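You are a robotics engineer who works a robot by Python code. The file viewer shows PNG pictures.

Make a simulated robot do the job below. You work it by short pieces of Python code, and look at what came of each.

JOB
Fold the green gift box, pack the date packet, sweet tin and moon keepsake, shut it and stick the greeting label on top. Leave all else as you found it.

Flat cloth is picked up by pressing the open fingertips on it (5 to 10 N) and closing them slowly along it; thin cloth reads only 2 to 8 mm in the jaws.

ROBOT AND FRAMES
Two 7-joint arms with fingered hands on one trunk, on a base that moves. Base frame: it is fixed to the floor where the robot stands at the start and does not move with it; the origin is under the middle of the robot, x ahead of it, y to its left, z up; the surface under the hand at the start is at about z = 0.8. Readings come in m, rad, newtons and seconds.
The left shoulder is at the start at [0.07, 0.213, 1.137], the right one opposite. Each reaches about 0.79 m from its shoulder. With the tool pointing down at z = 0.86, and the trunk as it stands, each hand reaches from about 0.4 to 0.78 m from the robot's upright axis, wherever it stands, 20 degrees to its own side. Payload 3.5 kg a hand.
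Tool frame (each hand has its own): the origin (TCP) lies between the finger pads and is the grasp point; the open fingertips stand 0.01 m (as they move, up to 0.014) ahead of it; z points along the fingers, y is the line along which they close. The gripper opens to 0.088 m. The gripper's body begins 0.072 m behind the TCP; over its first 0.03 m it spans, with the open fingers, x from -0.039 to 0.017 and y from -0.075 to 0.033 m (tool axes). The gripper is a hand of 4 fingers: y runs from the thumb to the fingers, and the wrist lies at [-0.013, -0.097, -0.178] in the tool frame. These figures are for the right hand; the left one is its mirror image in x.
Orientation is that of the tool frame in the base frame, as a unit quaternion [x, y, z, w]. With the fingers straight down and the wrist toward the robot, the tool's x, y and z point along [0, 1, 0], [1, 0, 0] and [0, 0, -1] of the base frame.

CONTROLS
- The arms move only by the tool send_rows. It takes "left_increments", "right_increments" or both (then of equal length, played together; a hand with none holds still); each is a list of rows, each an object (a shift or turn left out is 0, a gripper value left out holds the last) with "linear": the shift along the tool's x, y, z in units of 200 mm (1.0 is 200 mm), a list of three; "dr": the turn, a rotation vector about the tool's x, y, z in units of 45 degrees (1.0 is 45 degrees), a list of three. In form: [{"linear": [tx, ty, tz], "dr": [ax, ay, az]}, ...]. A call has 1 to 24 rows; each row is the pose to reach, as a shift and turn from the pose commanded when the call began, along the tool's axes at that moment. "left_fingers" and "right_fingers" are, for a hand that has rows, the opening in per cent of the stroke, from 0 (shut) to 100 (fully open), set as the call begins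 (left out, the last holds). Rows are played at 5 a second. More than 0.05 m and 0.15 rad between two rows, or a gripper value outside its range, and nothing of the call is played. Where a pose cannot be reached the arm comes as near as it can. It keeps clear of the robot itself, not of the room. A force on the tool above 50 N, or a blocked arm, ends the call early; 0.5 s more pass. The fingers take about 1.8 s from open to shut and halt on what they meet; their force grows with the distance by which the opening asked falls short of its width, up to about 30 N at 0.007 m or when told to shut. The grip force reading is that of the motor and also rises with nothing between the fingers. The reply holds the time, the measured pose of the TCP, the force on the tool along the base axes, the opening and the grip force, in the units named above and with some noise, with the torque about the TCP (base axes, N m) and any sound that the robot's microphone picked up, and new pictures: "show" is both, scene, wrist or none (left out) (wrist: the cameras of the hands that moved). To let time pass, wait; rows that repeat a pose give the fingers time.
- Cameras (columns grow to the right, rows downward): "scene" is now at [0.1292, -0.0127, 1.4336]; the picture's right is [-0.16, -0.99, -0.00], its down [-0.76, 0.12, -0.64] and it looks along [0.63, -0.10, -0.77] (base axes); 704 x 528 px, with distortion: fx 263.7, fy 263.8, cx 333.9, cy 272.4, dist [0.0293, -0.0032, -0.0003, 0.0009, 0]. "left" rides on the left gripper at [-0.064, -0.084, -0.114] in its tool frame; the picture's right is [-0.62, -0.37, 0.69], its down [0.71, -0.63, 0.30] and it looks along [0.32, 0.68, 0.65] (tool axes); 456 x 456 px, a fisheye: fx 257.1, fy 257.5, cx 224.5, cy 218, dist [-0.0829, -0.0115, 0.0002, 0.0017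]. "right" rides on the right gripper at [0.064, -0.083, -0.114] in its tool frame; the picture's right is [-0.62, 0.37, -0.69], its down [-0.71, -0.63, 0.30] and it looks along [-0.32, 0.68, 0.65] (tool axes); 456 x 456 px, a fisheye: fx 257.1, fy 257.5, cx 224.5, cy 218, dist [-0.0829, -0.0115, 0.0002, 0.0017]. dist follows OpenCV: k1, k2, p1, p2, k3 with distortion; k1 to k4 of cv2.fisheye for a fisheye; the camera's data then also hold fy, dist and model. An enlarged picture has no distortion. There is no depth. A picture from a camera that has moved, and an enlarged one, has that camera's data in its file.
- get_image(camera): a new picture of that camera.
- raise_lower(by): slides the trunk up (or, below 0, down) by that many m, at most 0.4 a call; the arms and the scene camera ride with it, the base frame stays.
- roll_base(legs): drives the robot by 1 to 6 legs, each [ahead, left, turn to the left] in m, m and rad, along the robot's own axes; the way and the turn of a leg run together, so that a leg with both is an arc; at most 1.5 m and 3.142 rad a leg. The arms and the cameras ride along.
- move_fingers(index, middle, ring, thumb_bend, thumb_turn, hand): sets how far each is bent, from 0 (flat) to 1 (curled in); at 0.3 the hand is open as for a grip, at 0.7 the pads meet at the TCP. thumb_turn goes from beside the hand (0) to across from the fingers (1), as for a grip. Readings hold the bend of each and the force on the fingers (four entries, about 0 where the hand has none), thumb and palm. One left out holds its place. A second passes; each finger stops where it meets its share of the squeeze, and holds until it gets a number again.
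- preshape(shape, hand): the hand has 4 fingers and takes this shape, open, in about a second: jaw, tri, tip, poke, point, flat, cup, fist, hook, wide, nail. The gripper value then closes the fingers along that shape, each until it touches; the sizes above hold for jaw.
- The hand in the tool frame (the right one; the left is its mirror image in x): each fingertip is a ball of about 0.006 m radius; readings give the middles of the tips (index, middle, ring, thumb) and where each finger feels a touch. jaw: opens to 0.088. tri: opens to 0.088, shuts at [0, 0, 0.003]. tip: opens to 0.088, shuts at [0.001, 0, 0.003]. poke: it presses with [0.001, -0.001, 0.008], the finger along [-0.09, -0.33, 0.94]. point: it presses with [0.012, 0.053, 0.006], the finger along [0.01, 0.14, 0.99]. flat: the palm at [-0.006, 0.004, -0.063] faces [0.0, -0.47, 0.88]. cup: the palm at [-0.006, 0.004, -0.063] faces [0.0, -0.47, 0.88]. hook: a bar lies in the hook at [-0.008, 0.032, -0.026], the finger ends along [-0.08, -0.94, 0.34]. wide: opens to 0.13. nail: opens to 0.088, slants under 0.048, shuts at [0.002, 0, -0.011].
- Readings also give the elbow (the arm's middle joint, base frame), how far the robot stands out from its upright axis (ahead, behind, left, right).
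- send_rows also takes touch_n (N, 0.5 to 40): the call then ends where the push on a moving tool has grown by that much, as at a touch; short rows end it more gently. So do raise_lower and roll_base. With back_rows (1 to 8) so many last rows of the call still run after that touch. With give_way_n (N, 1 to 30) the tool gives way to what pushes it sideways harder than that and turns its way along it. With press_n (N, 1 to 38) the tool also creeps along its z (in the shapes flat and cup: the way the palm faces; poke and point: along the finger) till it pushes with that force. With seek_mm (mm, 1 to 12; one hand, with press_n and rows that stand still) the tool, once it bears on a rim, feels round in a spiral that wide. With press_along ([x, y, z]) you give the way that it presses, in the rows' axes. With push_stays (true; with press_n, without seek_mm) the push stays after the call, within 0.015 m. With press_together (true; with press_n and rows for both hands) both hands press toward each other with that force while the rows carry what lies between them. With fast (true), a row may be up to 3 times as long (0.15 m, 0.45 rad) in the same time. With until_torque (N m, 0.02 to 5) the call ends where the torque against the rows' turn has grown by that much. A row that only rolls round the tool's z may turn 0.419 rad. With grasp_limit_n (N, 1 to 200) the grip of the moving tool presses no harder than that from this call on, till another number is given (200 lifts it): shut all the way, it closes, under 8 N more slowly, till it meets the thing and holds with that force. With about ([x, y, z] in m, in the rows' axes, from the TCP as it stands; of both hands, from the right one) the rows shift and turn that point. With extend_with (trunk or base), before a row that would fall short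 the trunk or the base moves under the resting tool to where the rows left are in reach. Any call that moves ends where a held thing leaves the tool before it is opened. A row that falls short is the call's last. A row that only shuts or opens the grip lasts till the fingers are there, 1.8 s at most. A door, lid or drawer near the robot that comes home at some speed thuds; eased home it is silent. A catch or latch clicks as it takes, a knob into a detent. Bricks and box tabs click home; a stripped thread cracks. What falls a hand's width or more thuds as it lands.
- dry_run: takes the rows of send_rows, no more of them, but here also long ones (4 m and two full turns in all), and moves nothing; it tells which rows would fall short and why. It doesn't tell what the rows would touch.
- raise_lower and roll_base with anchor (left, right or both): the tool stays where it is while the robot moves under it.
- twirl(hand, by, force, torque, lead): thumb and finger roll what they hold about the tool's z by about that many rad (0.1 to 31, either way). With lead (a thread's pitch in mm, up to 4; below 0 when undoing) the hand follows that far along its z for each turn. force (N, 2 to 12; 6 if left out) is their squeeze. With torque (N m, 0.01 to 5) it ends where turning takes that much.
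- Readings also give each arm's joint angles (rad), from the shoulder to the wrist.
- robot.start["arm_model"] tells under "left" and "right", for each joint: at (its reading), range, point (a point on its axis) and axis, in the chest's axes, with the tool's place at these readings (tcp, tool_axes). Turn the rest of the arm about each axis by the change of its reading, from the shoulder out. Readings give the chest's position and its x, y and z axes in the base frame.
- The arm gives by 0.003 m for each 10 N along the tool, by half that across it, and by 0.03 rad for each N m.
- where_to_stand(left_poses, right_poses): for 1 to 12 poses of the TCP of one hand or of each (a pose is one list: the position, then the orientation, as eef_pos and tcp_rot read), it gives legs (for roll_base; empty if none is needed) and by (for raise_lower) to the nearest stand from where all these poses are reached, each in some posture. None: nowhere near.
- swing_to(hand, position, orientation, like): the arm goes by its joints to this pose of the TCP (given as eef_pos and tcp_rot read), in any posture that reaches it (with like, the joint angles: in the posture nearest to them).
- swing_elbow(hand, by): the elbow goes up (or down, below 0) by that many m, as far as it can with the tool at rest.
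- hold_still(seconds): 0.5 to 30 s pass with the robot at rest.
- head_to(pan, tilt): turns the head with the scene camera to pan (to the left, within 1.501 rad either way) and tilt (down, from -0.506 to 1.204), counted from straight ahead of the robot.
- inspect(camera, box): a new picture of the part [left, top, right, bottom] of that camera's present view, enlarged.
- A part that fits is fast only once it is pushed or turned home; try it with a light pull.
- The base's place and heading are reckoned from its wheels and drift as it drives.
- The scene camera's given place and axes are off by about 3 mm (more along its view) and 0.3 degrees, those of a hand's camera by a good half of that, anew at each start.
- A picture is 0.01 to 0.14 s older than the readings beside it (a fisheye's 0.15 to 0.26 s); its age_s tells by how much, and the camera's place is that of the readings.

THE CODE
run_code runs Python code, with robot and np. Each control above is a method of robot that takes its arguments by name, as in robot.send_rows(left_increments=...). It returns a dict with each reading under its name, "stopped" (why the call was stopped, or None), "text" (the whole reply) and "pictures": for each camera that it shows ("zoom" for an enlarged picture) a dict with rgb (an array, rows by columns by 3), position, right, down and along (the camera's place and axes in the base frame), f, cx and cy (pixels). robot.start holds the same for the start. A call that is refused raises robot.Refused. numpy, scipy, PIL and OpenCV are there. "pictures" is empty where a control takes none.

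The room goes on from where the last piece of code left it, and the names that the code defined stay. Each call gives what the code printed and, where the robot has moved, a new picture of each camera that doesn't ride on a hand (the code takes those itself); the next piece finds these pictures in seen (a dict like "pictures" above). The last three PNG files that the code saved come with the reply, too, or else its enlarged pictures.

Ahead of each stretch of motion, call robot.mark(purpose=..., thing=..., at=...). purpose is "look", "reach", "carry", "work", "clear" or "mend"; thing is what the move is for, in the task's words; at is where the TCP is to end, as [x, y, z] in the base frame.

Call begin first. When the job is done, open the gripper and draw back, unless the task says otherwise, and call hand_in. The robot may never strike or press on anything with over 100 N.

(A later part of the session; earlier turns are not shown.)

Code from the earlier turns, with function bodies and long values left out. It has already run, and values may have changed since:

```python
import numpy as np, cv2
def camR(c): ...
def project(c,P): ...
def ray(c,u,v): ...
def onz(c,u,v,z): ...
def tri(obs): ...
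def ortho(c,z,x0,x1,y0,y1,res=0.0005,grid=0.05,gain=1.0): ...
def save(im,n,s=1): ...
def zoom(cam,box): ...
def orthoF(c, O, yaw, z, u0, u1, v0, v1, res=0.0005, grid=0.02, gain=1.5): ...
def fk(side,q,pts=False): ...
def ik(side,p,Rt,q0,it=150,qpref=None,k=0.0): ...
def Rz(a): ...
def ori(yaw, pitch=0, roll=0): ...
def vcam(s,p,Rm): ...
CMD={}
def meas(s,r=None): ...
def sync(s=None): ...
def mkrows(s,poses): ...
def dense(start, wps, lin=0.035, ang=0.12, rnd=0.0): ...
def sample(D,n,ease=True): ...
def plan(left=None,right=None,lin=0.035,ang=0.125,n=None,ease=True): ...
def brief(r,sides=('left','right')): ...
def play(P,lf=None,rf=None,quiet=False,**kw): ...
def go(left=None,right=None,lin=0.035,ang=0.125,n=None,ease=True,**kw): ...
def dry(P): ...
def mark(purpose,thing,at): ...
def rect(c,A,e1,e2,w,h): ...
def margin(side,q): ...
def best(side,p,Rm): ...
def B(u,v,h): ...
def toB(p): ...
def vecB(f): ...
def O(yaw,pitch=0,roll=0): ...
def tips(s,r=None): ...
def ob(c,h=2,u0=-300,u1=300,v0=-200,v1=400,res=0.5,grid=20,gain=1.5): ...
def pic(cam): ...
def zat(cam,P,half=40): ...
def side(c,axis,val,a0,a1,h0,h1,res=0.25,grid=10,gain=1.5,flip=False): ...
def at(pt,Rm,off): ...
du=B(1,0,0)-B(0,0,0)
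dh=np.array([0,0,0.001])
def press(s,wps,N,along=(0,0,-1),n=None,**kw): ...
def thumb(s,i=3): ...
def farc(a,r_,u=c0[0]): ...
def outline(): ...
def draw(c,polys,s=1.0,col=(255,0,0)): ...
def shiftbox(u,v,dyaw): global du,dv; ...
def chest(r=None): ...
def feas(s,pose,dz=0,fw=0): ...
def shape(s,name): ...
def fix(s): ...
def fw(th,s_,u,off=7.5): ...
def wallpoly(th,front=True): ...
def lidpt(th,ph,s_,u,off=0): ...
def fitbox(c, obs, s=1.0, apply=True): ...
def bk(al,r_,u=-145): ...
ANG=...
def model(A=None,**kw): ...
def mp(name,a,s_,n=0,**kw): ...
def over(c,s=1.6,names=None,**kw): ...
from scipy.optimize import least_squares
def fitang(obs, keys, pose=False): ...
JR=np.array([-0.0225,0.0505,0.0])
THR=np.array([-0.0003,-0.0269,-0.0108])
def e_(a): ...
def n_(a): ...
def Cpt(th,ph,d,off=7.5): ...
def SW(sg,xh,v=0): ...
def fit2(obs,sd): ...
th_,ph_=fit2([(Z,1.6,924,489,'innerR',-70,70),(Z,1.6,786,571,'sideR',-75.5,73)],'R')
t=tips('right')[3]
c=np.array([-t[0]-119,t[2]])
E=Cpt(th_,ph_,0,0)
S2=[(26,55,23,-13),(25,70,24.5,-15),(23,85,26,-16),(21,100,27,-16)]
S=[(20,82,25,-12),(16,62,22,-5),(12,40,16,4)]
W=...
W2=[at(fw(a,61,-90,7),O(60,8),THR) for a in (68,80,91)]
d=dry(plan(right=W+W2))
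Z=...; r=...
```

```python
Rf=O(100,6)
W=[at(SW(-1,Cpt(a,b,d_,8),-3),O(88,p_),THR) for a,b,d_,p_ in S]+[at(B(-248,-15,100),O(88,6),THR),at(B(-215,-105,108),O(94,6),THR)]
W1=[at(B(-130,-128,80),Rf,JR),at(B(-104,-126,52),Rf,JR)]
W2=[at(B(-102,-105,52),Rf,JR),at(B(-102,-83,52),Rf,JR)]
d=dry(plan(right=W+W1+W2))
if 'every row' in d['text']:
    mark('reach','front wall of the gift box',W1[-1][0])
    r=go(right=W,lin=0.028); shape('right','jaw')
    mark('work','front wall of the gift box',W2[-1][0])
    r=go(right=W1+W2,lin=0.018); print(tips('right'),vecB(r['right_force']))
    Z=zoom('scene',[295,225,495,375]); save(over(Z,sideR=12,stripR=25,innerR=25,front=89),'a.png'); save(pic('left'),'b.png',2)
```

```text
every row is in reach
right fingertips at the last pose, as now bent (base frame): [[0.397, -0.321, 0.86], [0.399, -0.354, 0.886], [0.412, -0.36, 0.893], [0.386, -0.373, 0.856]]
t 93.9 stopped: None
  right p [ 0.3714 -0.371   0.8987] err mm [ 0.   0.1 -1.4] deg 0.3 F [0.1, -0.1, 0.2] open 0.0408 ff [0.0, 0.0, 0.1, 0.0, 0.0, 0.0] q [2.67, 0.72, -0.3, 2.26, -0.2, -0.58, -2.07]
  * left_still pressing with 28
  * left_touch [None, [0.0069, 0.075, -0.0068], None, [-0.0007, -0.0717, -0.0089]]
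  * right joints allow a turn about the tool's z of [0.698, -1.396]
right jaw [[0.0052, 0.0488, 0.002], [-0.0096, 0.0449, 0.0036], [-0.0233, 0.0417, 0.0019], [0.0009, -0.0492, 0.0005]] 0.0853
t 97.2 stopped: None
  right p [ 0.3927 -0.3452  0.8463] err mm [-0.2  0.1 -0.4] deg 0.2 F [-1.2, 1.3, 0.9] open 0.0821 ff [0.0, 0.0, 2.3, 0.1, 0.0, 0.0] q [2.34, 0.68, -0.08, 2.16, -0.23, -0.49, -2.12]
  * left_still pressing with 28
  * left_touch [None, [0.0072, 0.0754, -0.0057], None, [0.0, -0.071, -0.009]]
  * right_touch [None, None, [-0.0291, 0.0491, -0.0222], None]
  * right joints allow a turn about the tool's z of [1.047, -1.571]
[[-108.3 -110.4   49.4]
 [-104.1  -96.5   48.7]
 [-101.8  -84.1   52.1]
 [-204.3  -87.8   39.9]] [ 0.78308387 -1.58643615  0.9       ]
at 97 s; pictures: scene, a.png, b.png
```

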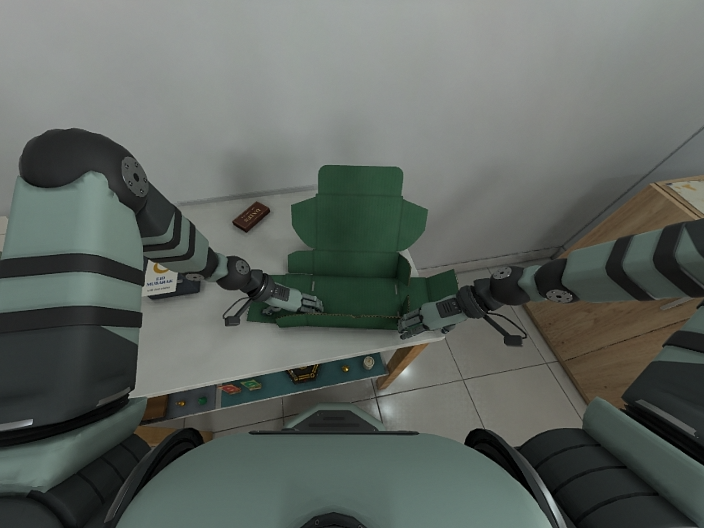

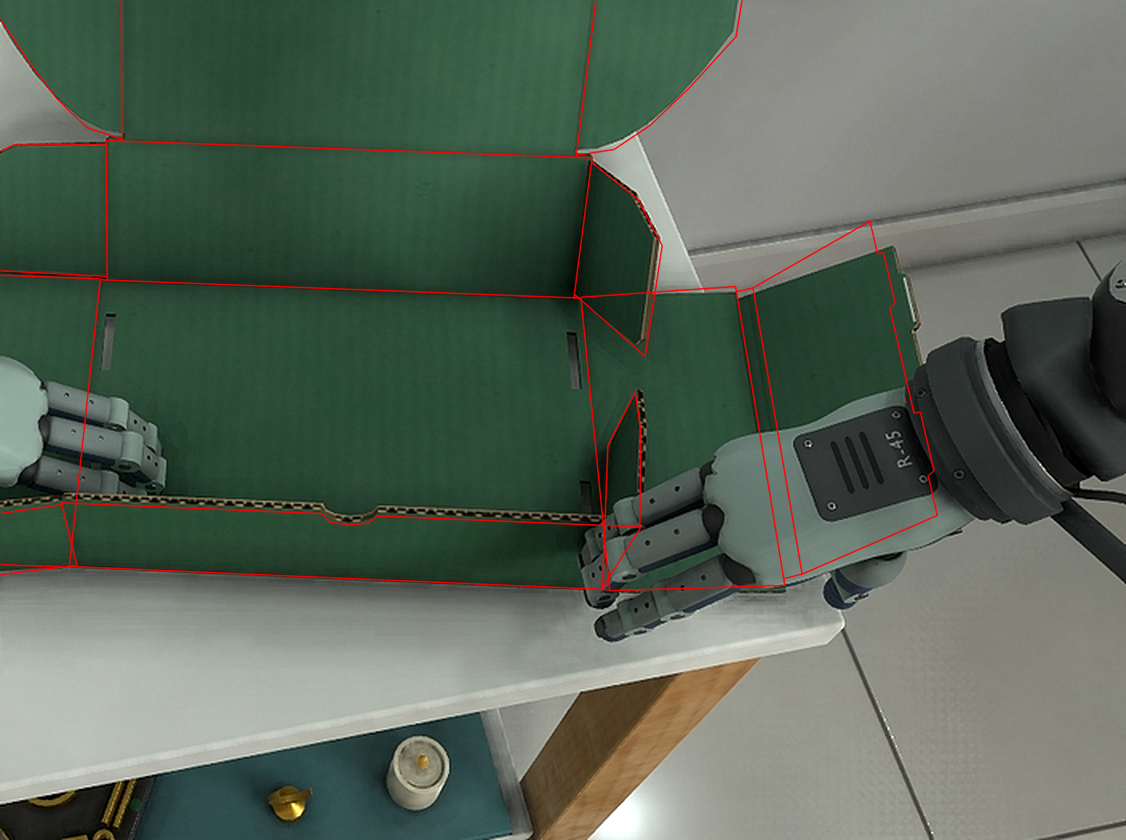

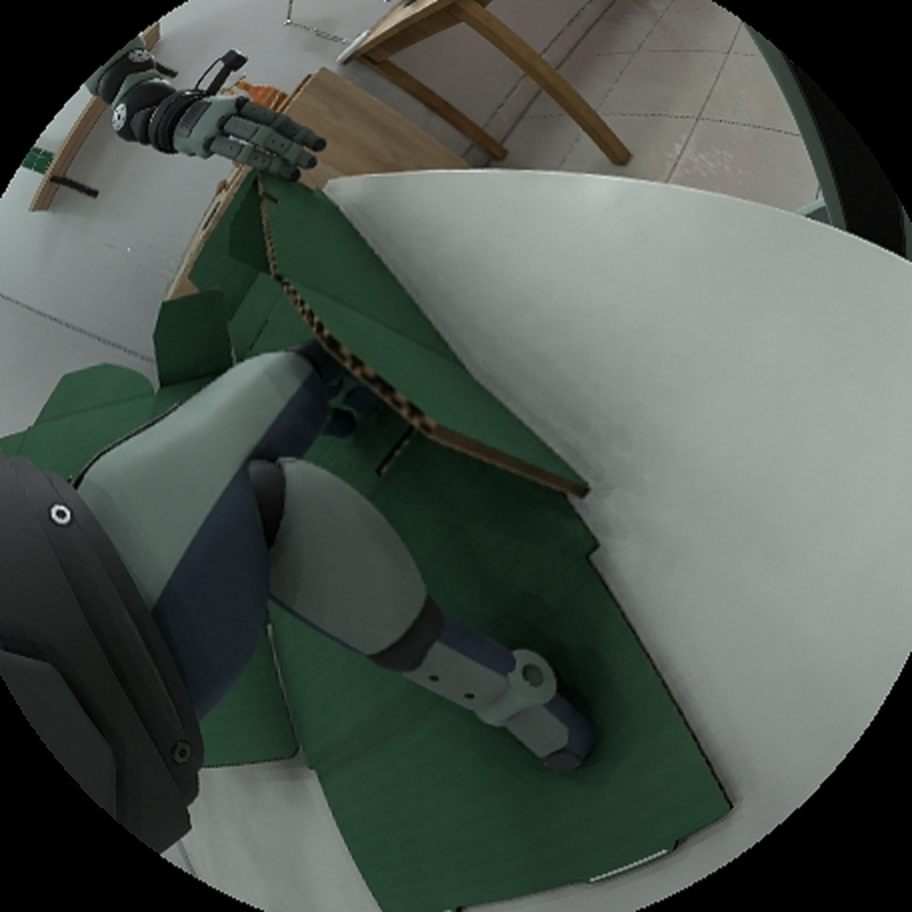

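```python
ANG.update(sideR=8,stripR=20,innerR=20,front=75)
JM=np.array([-0.009,0.0498,0.0033])
W=[at(B(-108,-122,54),Rf,JR),at(B(-190,-125,70),O(96,15),JR),at(B(-268,-70,62),O(90,28),JM),at(B(-272,0,35),O(88,35),JM),at(B(-245,0,16),O(88,35),JM)]
pol=[(93,7,35),(85,14,35),(78,22,33),(72,32,29),(68,45,23),(65,60,15),(63,72,9),(62,80,6)]
W2=[at(SW(-1,r_*e_(a)+np.array([0,1.5]),0),O(88,p_),JM) for r_,a,p_ in pol]
d=dry(plan(right=W+W2))
if 'every row' in d['text']:
    mark('reach','right side wall of the gift box',W[-1][0])
    r=go(right=W,lin=0.032); print(tips('right'))
    Z=zoom('scene',[295,225,495,375]); save(over(Z),'c.png')
    mark('work','right side wall of the gift box',W2[-1][0])
    r=go(right=W2,lin=0.014,ang=0.08); print(tips('right'),vecB(r['right_force']))
    Z=zoom('scene',[295,225,495,375]); save(over(Z,sideR=90),'a.png'); save(pic('left'),'b.png',2)
```

```text
every row is in reach
right fingertips at the last pose, as now bent (base frame): [[0.48, -0.352, 0.864], [0.493, -0.356, 0.863], [0.505, -0.361, 0.866], [0.445, -0.444, 0.855]]
t 100.1 stopped: None
  right p [ 0.4259 -0.5001  0.7907] err mm [ 0.1 -0.8  0.6] deg 0.3 F [-0.1, 0.6, -0.5] open 0.0821 ff [0.1, 0.0, 0.0, 0.0, 0.0, 0.1] q [1.27, 1.16, 0.94, 1.15, -0.39, -1.34, -2.02]
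  * left_still pressing with 28
  * left_touch [None, [0.0076, 0.0752, -0.0061], None, [-0.0005, -0.0703, -0.0091]]
  * right joints allow a turn about the tool's z of [6.109, -1.571]
[[-246.6  -13.8   16.8]
 [-245.3    0.7   17. ]
 [-248.1   14.6   18.9]
 [-328.5  -11.5  -38.8]]
t 103.0 stopped: None
  right p [ 0.4657 -0.3966  0.8667] err mm [1.4 1.7 6.1] deg 2.0 F [-0.1, -0.3, 13.4] open 0.0802 ff [14.1, 0.0, 0.0, 0.0, 0.0, 0.0] q [2.21, 1.03, 0.44, 1.9, 0.28, -0.6, -2.09]
  * left_still pressing with 28
  * left_touch [None, [0.0073, 0.0752, -0.0058], None, [-0.0005, -0.0705, -0.009]]
  * right_touch [[0.0087, 0.0628, 0.0012], None, None, None]
  * right joints allow a turn about the tool's z of [1.571, -1.92]
[[-121.4  -14.    75.6]
 [-127.1    0.6   70.8]
 [-128.7   14.5   73.6]
 [-226.6  -11.4   58.7]] [-0.31590618  0.01425772 13.4       ]
at 104 s; pictures: scene, c.png, a.png, b.png
```

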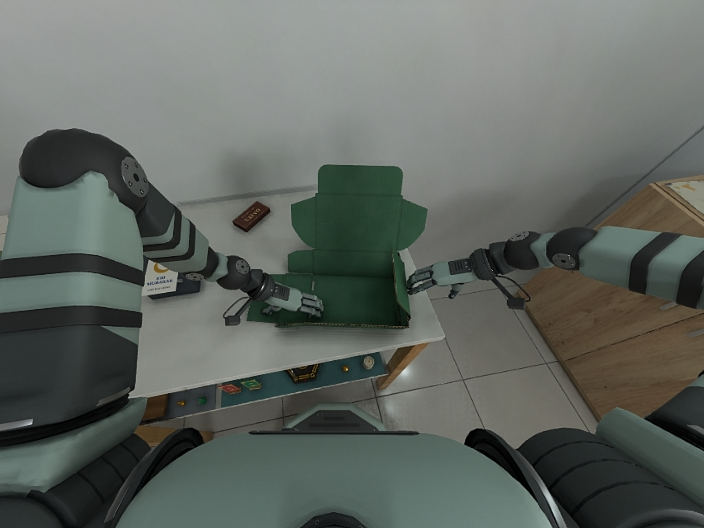

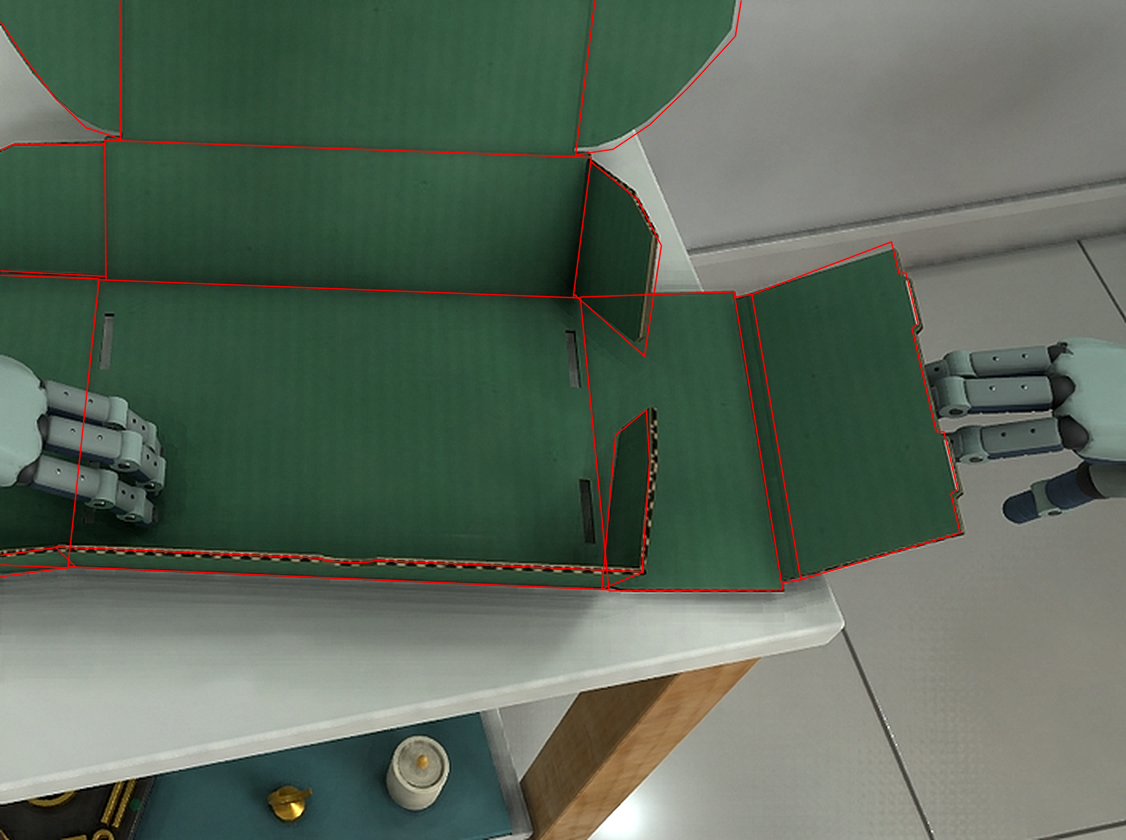

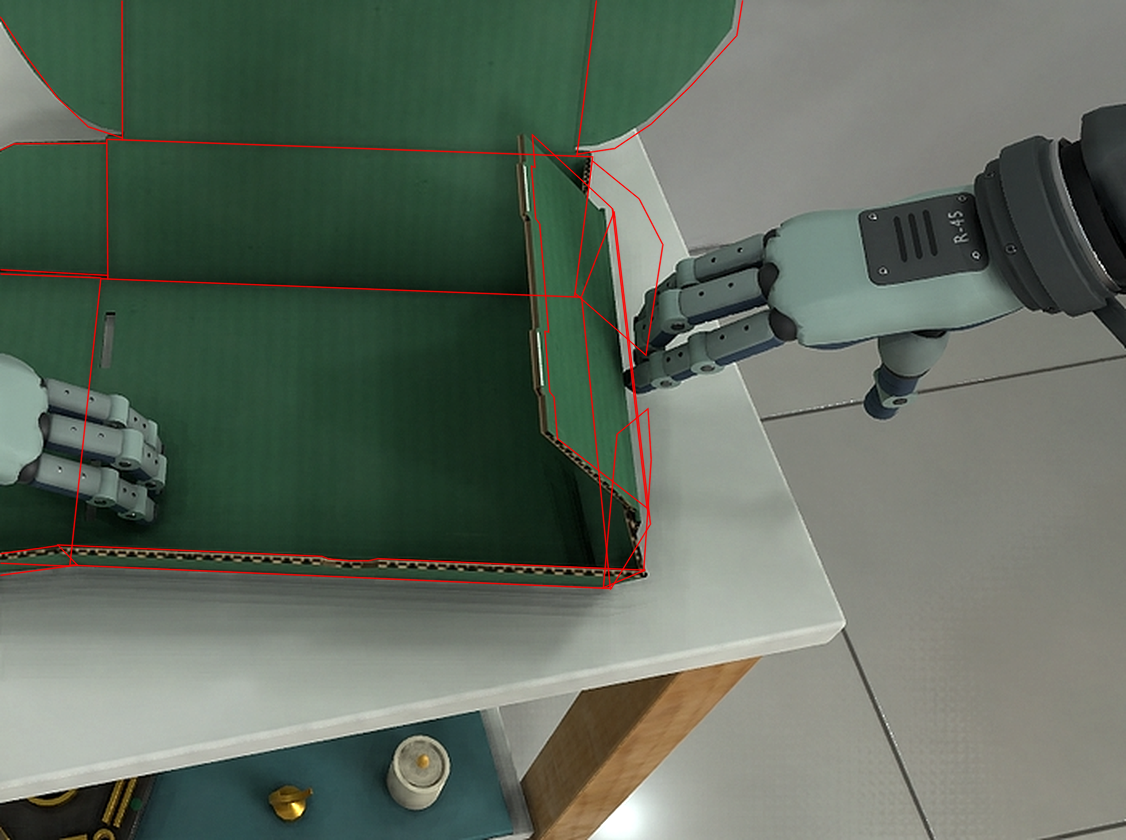

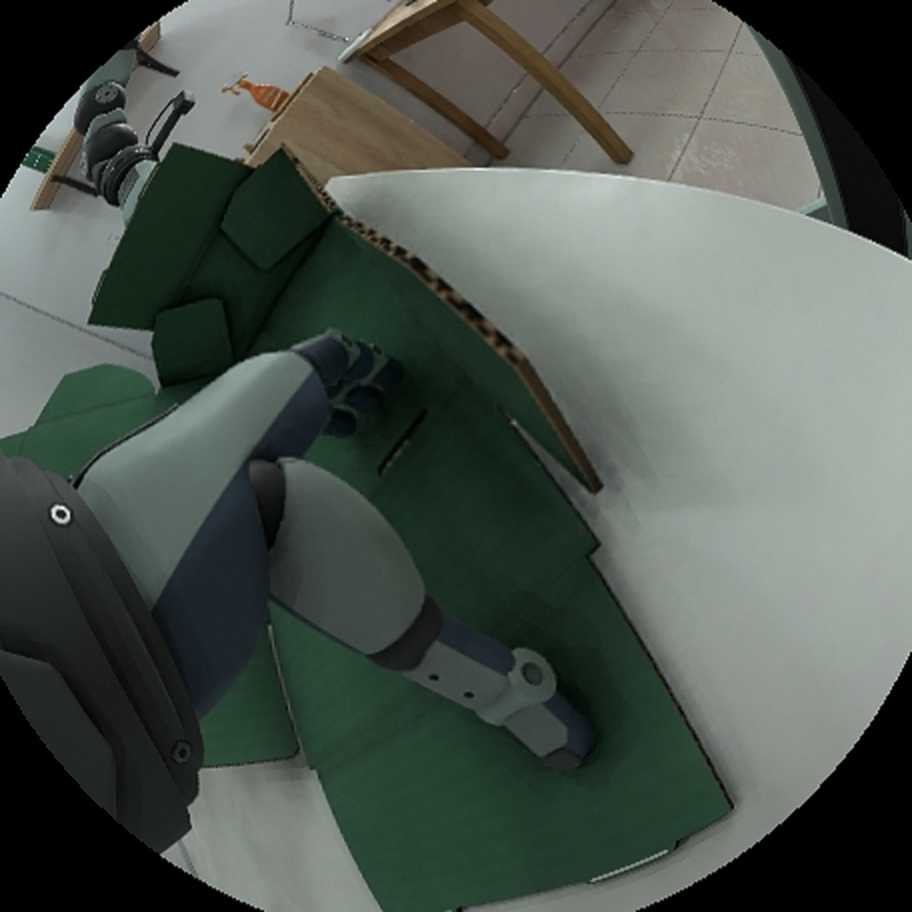

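```python
JM2=np.array([-0.009,0.0385,0.0035])
pts=[(14,80,8),(6,102,14),(-14,117,21),(-36,113,27),(-52,100,31)]
W=[at(SW(-1,(x,h),-2),O(88,p_),JM2) for x,h,p_ in pts]
mark('work','right inner wall of the gift box',W[-1][0])
r=go(right=W,lin=0.014,ang=0.08,rf=74); print(tips('right'),vecB(r['right_force']),r['right_fingertips'])
Z=zoom('scene',[295,225,495,375]); save(over(Z,sideR=88,stripR=38,innerR=38),'a.png'); save(pic('left'),'b.png',2)
ZLs=zat('left',B(-110,0,60),65); save(ZLs,'c.png',2)
```

```text
t 106.8 stopped: None
  right p [ 0.4905 -0.3264  0.8842] err mm [-0.3 -1.2  1. ] deg 0.2 F [-0.6, -2.4, 2.9] open 0.0646 ff [0.0, 3.7, 0.0, 0.0, 0.0, 0.0] q [1.9, 1.08, 0.61, 1.88, -0.13, -0.69, -1.97]
  * left_still pressing with 28
  * left_touch [None, [0.0058, 0.075, -0.0063], None, [0.0003, -0.0711, -0.0086]]
  * right_touch [None, [-0.0057, 0.0377, 0.0102], None, None]
  * right joints allow a turn about the tool's z of [5.411, -2.094]
[[ -67.6  -15.6  101.5]
 [ -70.2   -2.5  100.3]
 [ -69.6   12.3  104.2]
 [-133.9  -13.5   61.8]] [-2.45551361  0.30075392  2.9       ] [[0.0047, 0.0389, 0.0033], [-0.0084, 0.0364, 0.0032], [-0.0232, 0.0394, 0.0005], [0.0004, -0.0383, 0.003]]
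at 107 s; pictures: scene, a.png, b.png, c.png
```

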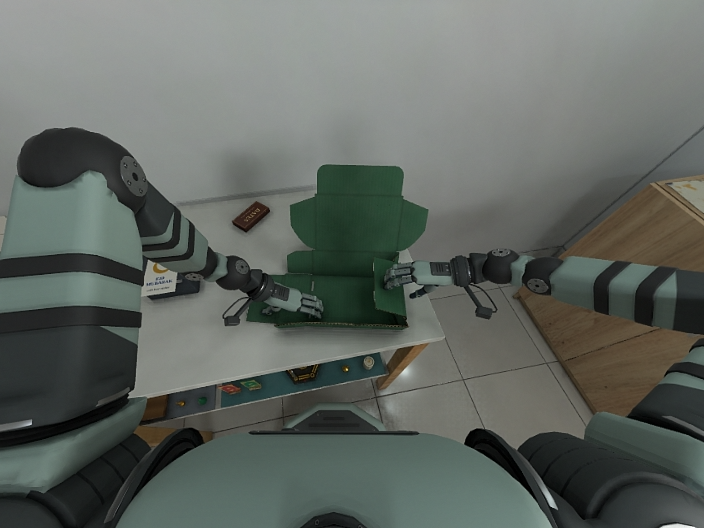

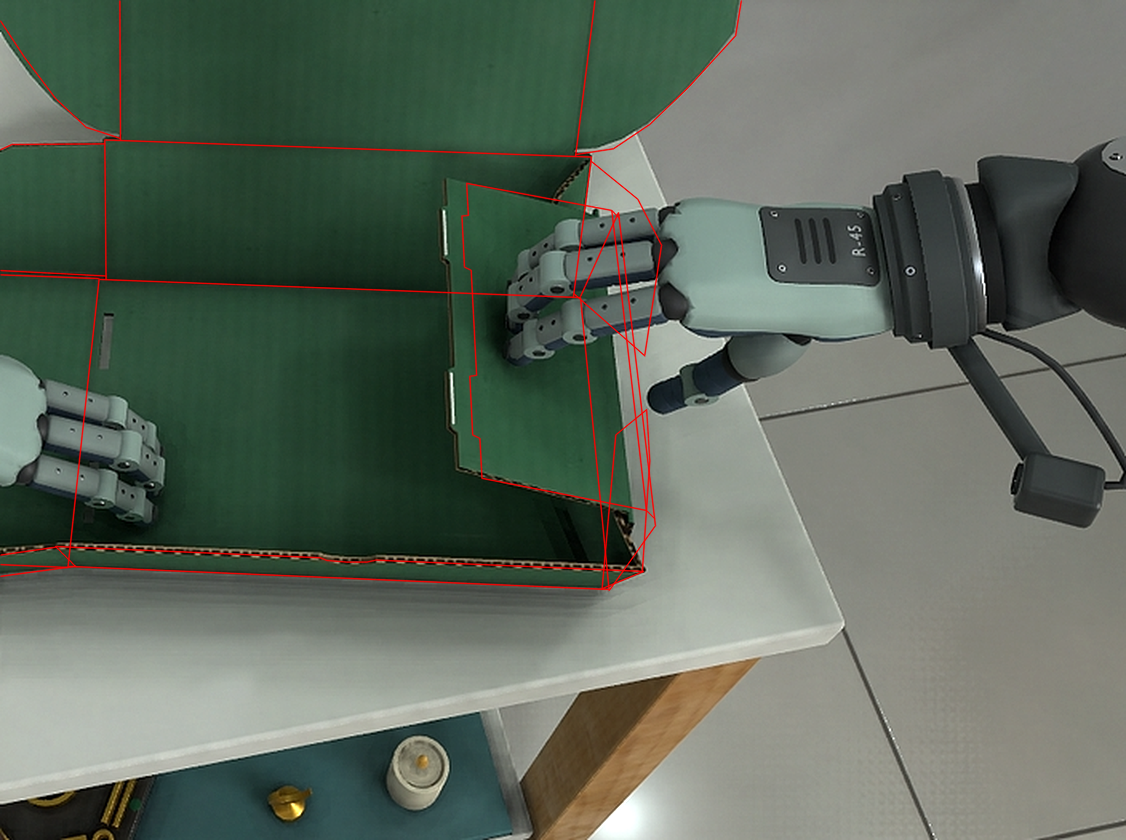

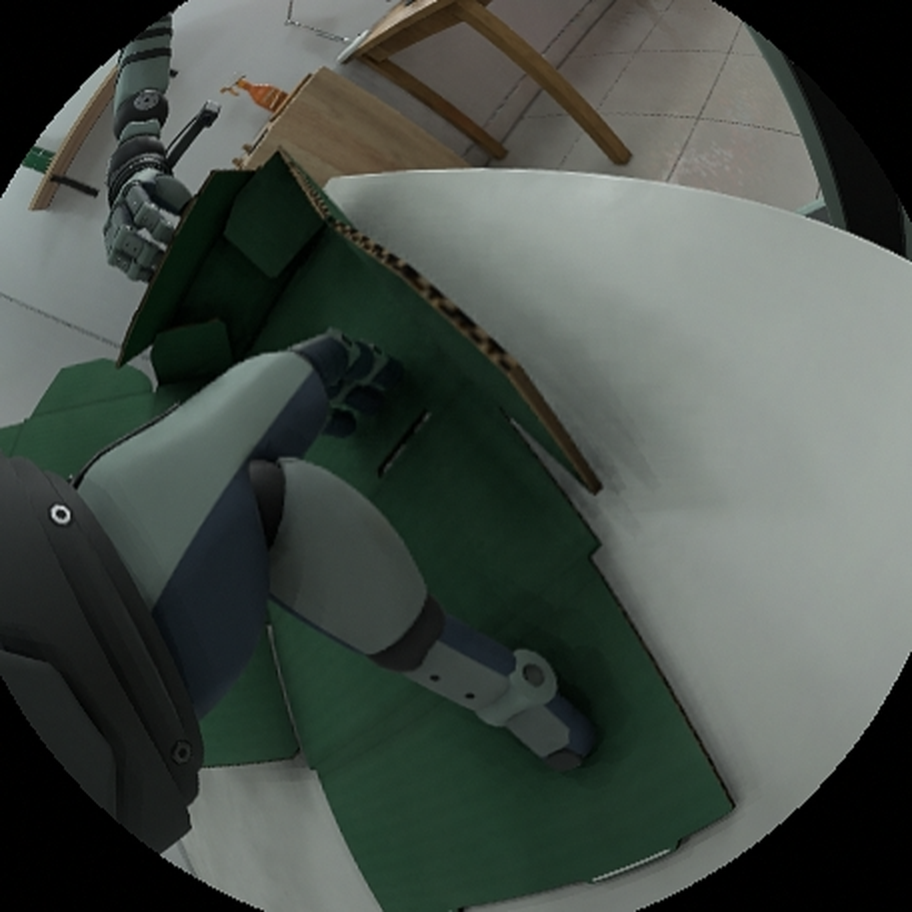

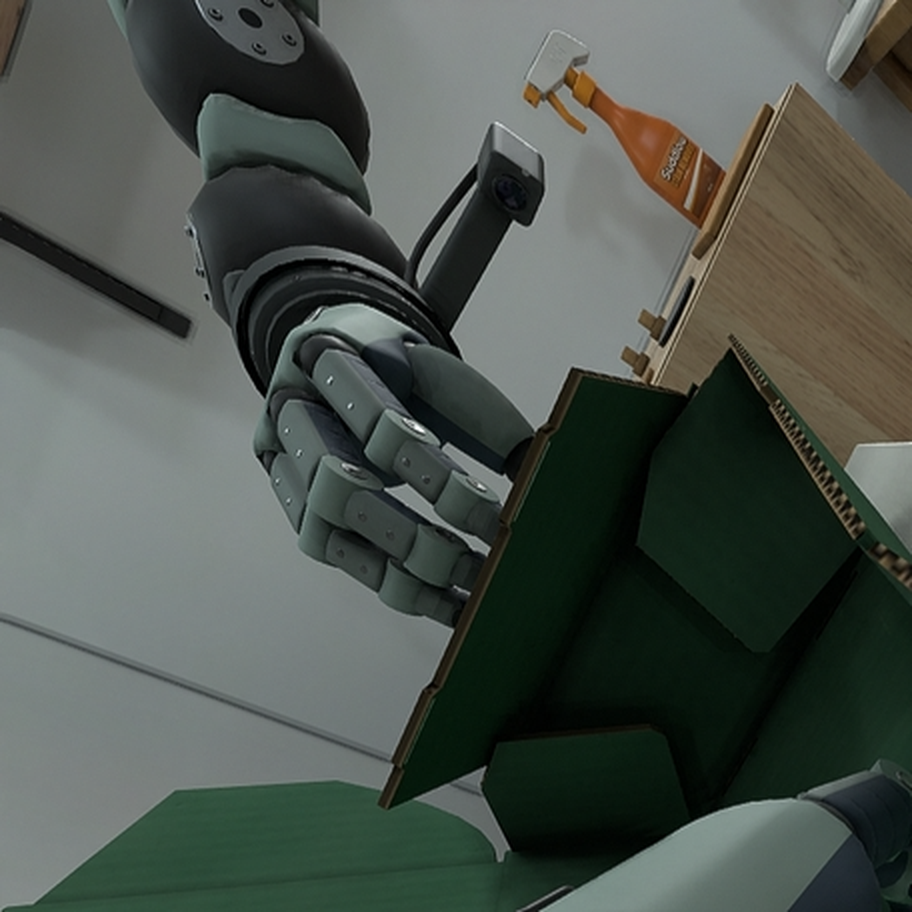

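```python
WI=np.array([-0.0048,0.0688,-0.0118])
CMD['left']=(np.r_[CMD['left'][0][:2],meas('left')[0][2]-0.0135],CMD['left'][1])
Rl=O(-88,0)
WL=[(CMD['left'][0]+dh*45,Rl),at(B(60,10,190),Rl,WI),at(B(10,140,272),Rl,WI),at(B(-15,240,272),Rl,WI),at(B(-20,256,245),Rl,WI),at(B(-20,254,220),Rl,WI)]
def tk(al): 
    e=285*e_(al); return at(B(-20,75+e[0]+8,1.5+e[1]-20),Rl,WI)
WL2=[tk(a) for a in (58,66,74,82,90,96)]
d=dry(plan(left=WL+WL2))
if 'every row' in d['text']:
    mark('work','right inner wall of the gift box',CMD['right'][0])
    r=go(right=[(CMD['right'][0]+du*-1.5+dh*1,CMD['right'][1])],n=2,rf=61); print(tips('right'),vecB(r['right_force']))
    mark('reach','lid of the gift box',WL[-1][0])
    r=go(left=WL,lin=0.036); print(tips('left'),tips('right'),vecB(r['right_force']))
    Z=zoom('scene',[235,150,505,355]); save(over(Z,sideR=90,stripR=38,innerR=38),'a.png'); save(pic('left'),'b.png',2)
```

```text
left hand would fall short: row 13, 14, 15, 16, 17 (row 13: the arm would meet the robot's body; short by 0.003 m and 0.0 rad; another posture of the arm reaches the last pose; with extend_with the robot looks for a place from which the rows are in reach)
left fingertips at the last pose, as now bent (base frame): [[0.581, -0.272, 1.068], [0.594, -0.278, 1.066], [0.607, -0.282, 1.07], [0.631, -0.141, 1.068]]
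at 107 s; pictures: scene
```

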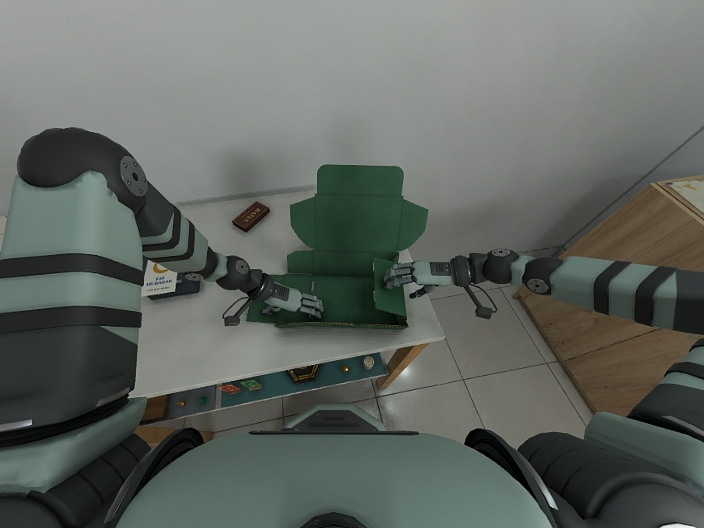

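```python
Rl=O(-45,8)
WL=[(CMD['left'][0]+dh*50,O(-88)),at(B(60,10,190),O(-70,3),WI),at(B(15,140,275),O(-52,6),WI),at(B(-5,240,275),Rl,WI),at(B(-10,258,246),Rl,WI),at(B(-10,256,222),Rl,WI)]
def tk(al,u=-10): 
    e=285*e_(al); return at(B(u,75+e[0]+11,1.5+e[1]-18),Rl,WI)
WL2=[tk(a) for a in (58,66,74,82,90,96)]
d=dry(plan(left=WL+WL2))
if 'every row' in d['text']:
    mark('work','right inner wall of the gift box',CMD['right'][0])
    r=go(right=[(CMD['right'][0]+du*-1.5+dh*1,CMD['right'][1])],n=2,rf=61); print(tips('right'),vecB(r['right_force']))
    mark('reach','lid of the gift box',WL[-1][0])
    r=go(left=WL[:-1],lin=0.036); print(tips('left'),tips('right'),vecB(r['right_force']))
    Z=zoom('scene',[235,150,505,355]); save(over(Z,sideR=90,stripR=38,innerR=38),'a.png'); save(pic('left'),'b.png',2)
```

```text
every row is in reach
left fingertips at the last pose, as now bent (base frame): [[0.588, -0.264, 1.071], [0.601, -0.259, 1.069], [0.614, -0.253, 1.073], [0.536, -0.134, 1.051]]
t 108.1 stopped: None
  right p [ 0.4908 -0.3272  0.8852] err mm [ 0.5 -0.6  1. ] deg 0.1 F [-0.8, -1.3, 1.0] open 0.0556 ff [0.0, 1.1, 0.0, 0.1, 0.0, 0.0] q [1.91, 1.08, 0.6, 1.89, -0.13, -0.69, -1.98]
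  * left_still pressing with 28
  * left_touch [None, [0.0074, 0.0753, -0.0062], None, [-0.0003, -0.0714, -0.0097]]
  * right_touch [None, [-0.0062, 0.0309, 0.0103], None, None]
  * right joints allow a turn about the tool's z of [5.411, -2.094]
[[ -71.5  -15.1   99.7]
 [ -75.    -1.8   98.6]
 [ -75.1   11.9  102.7]
 [-131.   -12.9   64.5]] [-1.50044256 -0.28048552  1.        ]
t 111.6 stopped: None
  left p [ 0.7534 -0.2728  1.0279] err mm [0.2 1.2 3.2] deg 0.3 F [-0.2, 0.6, -0.3] open 0.1301 ff [0.0, 0.0, 0.1, 0.0, 0.0, 0.0] q [2.24, -0.09, 0.26, 1.16, -0.33, -0.41, -0.41]
  * right_touch [None, [-0.0063, 0.0332, 0.0105], None, None]
  * left joints allow a turn about the tool's z of [0.698, -0.698]
[[-10.  258.4 250.6]
 [ -0.3 268.3 248.4]
 [  9.2 277.5 252.4]
 [ 92.6 164.  231.1]] [[ -71.5  -13.3   99.2]
 [ -72.4    0.4   98.8]
 [ -73.8   14.2  101.9]
 [-129.4  -10.1   64.5]] [0.98358649 0.05057292 2.8       ]
at 112 s; pictures: scene, a.png, b.png
```

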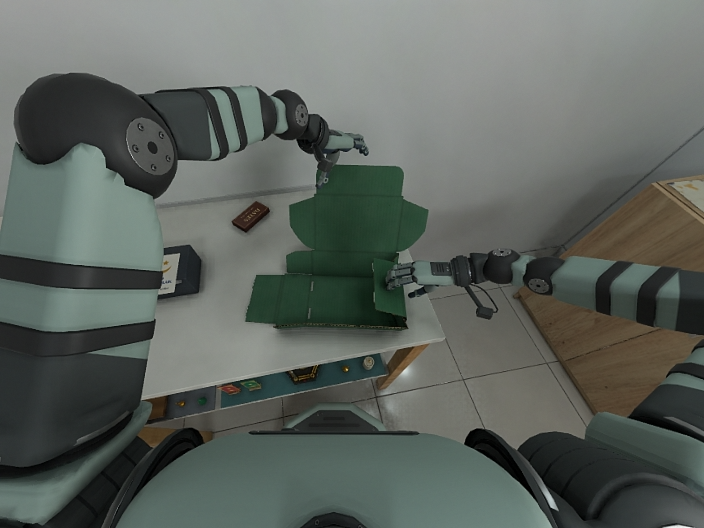

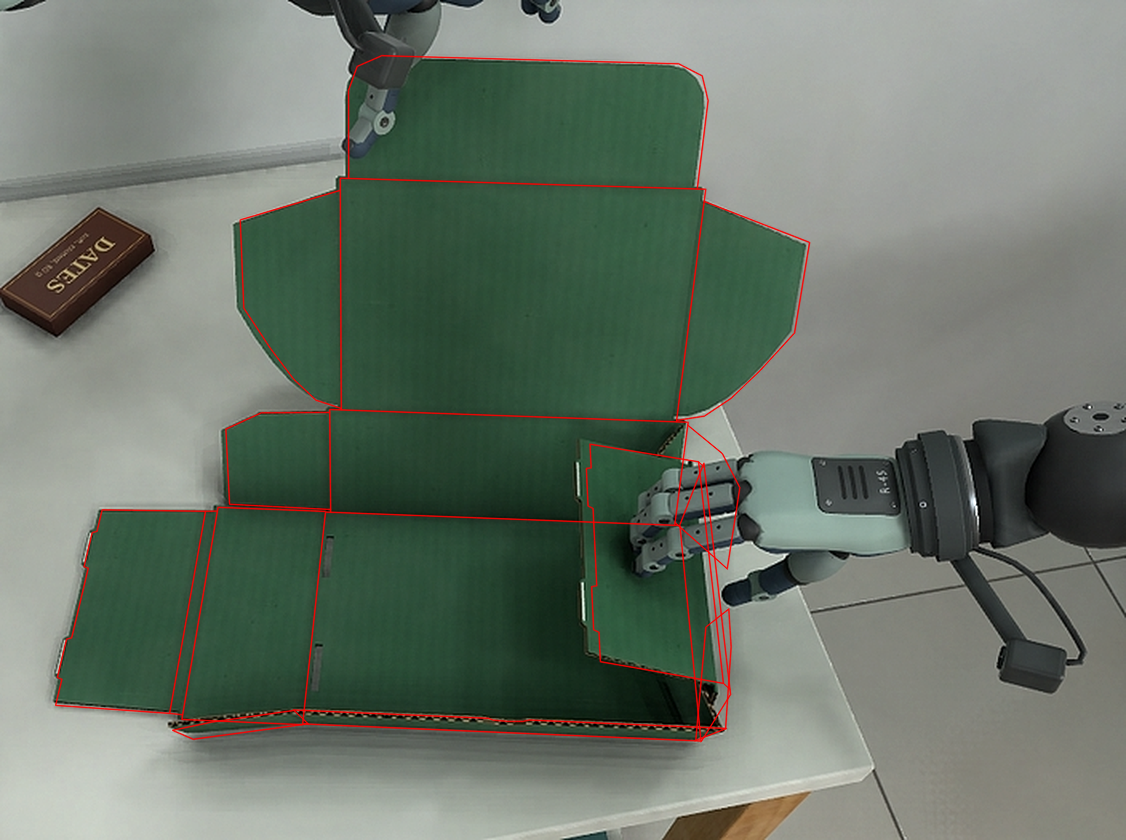

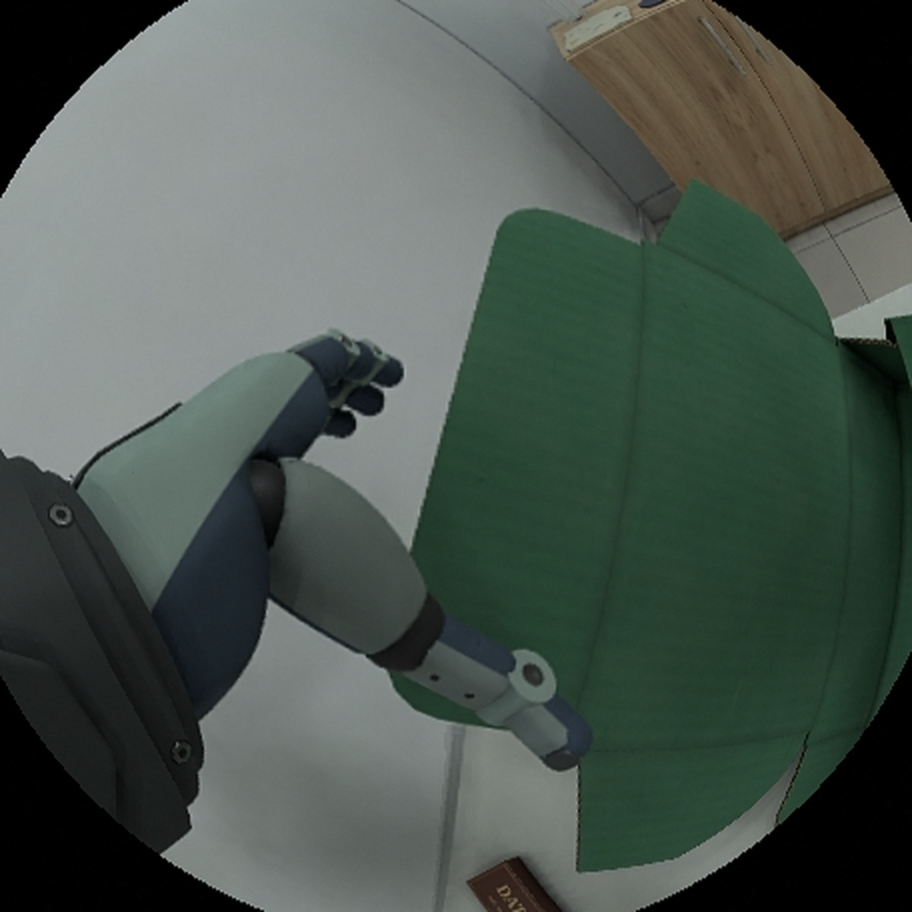

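```python
fix('left'); shiftbox(2,0,0)
mark('work','back wall of the gift box',WL2[-2][0])
r=go(left=[WL[-1]]+[tk(a) for a in (58,66,74,82,91)],lin=0.02); print(tips('left'),vecB(r['left_force']),tips('right'),vecB(r['right_force']),r['right_finger forces'])
Z=zoom('scene',[235,200,475,380]); save(over(Z,sideR=90,stripR=38,innerR=38,back=85,lid=8,eBR=90,eFR=90),'a.png'); save(pic('left'),'b.png',2); save(pic('right'),'c.png',2)
```

```text
{'O': array([ 0.53933015, -0.23295992]), 'yaw': np.float64(-21.01911210034999), 'z': 0.8}
t 115.1 stopped: None
  left p [ 0.5897 -0.2089  1.0471] err mm [ 1.  -0.2 -0.1] deg 0.3 F [0.2, 0.0, 0.2] open 0.1301 ff [0.2, 0.0, 0.0, 0.0, 0.0, 0.1] q [2.79, -0.06, 0.31, 2.04, -0.32, -0.04, -0.41]
  * right_touch [None, [-0.0058, 0.0344, 0.01], None, None]
  * left joints allow a turn about the tool's z of [1.92, -0.698]
[[-11.6  82.2 269. ]
 [ -1.3  92.6 267.7]
 [  8.1 101.8 271.7]
 [ 91.6 -11.8 250.2]] [0.07173587 0.18669217 0.2       ] [[ -74.9  -12.8   98.4]
 [ -75.     1.5   97.9]
 [ -77.2   14.7  101.1]
 [-132.9   -9.7   63.9]] [-1.49353733  0.57388695  0.3       ] [0.0, 1.3, 0.1, 0.1, 0.1, 0.0]
at 115 s; pictures: scene, a.png, b.png, c.png
```

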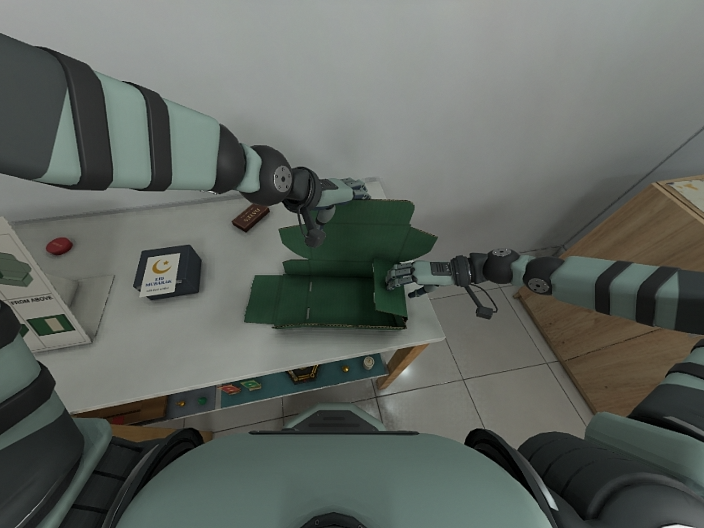

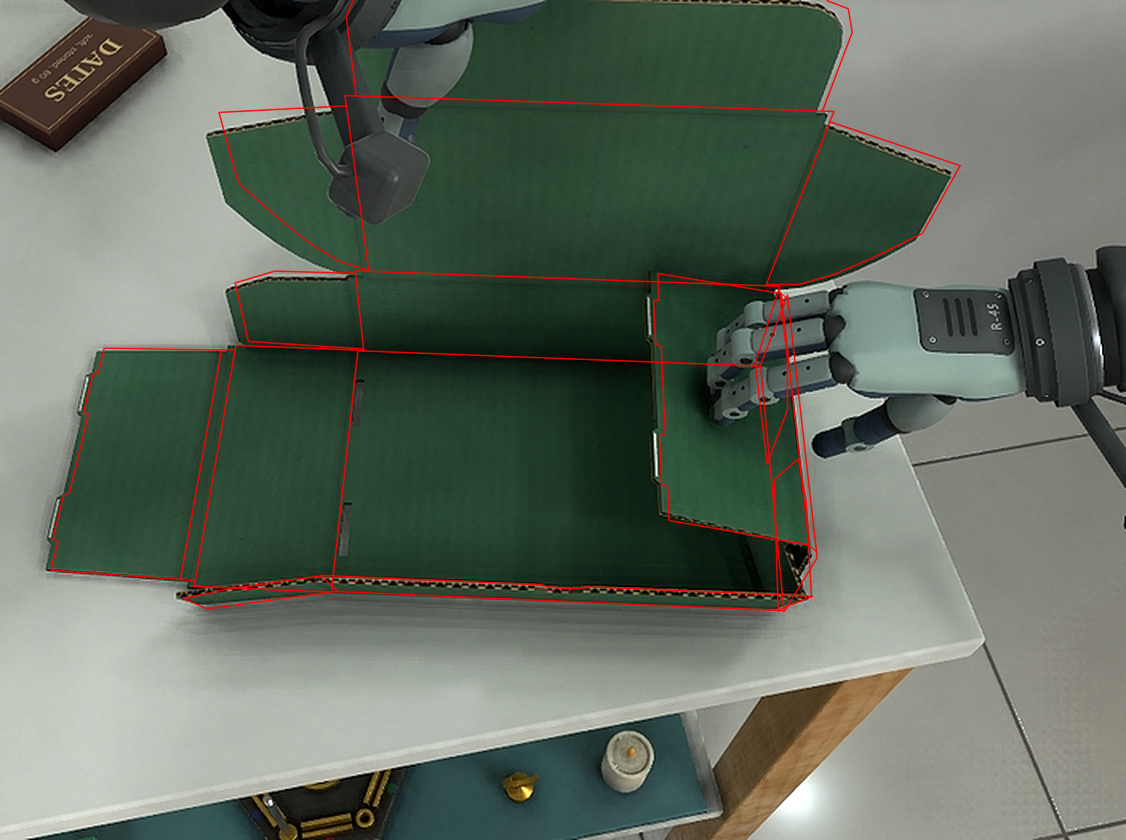

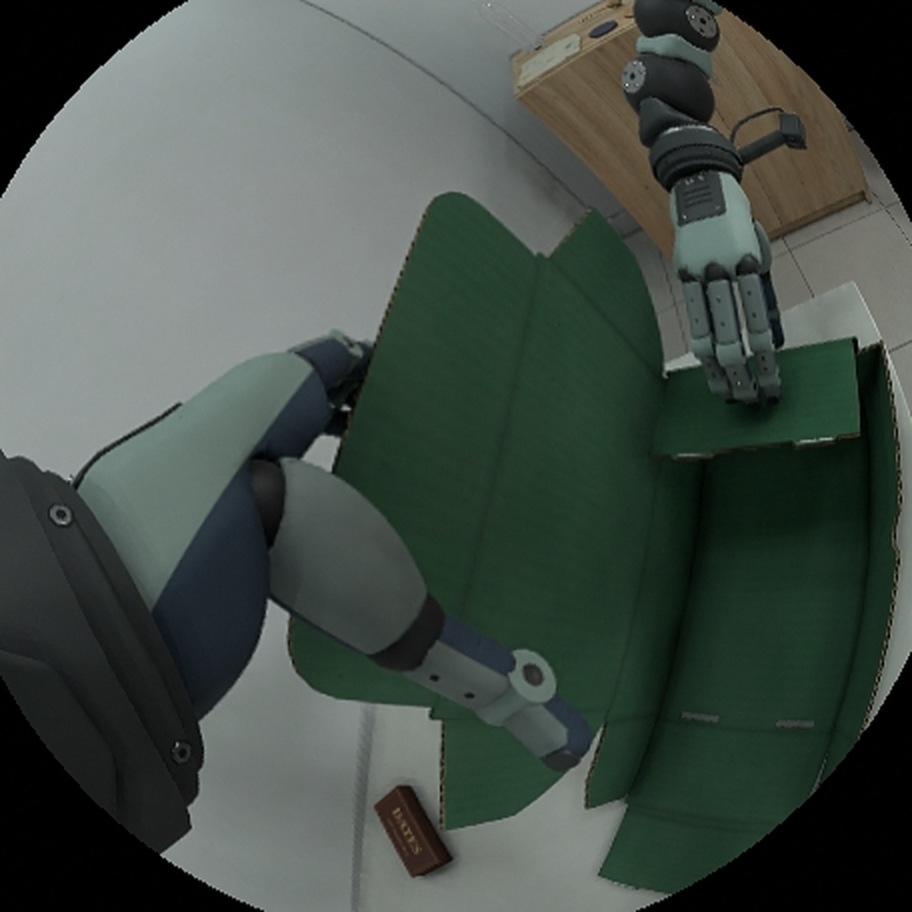

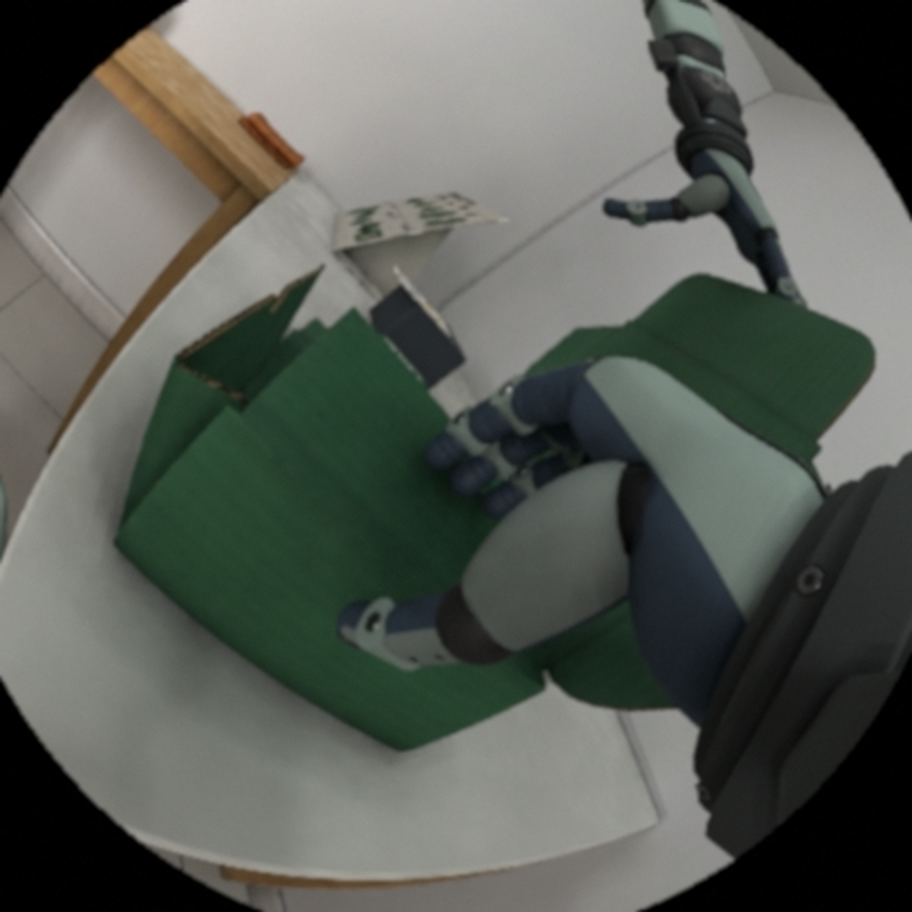

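```python
ANG.update(back=86,lid=7,eBR=92,eFR=92,sideR=92,dustL=0)
def JMo(op): return np.array([-0.009,op/2+0.0062,0.0035])
print(r['right_fingertips'])
W=[at(SW(-1,(x,h),0),O(88,p_),JMo(0.0556)) for x,h,p_ in ((-50,87.5,28),(-54,71,19))]
mark('work','right inner wall of the gift box',W[-1][0])
r=go(right=W,lin=0.008,ang=0.06); print(tips('right'),vecB(r['right_force']))
Z=zoom('scene',[300,235,470,362]); save(over(Z,stripR=54,innerR=54),'a.png'); save(zat('left',B(-100,0,60),60),'b.png',2); save(zat('right',B(-110,-60,60),75),'c.png',2)
```

```text
[[0.0051, 0.0337, 0.003], [-0.0092, 0.0338, 0.0036], [-0.0225, 0.0339, 0.0], [0.0, -0.0337, 0.003]]
t 116.9 stopped: None
  right p [ 0.4968 -0.3212  0.8704] err mm [ 2.1 -0.4  7.2] deg 1.5 F [-3.0, -3.7, 14.7] open 0.0536 ff [0.3, 14.3, 0.1, 0.0, 0.0, 0.0] q [2.0, 0.98, 0.56, 1.94, -0.0, -0.53, -1.97]
  * left_touch [[-0.0101, 0.0571, -0.0309], None, None, None]
  * right_touch [None, [-0.0078, 0.0313, 0.0092], None, None]
  * right joints allow a turn about the tool's z of [1.571, -2.094]
[[ -64.8  -12.1   79.2]
 [ -65.9    2.3   79.4]
 [ -66.7   15.4   82.5]
 [-128.2   -9.    55.9]] [-4.52984312 -1.47326893 14.7       ]
at 117 s; pictures: scene, a.png, b.png, c.png
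```

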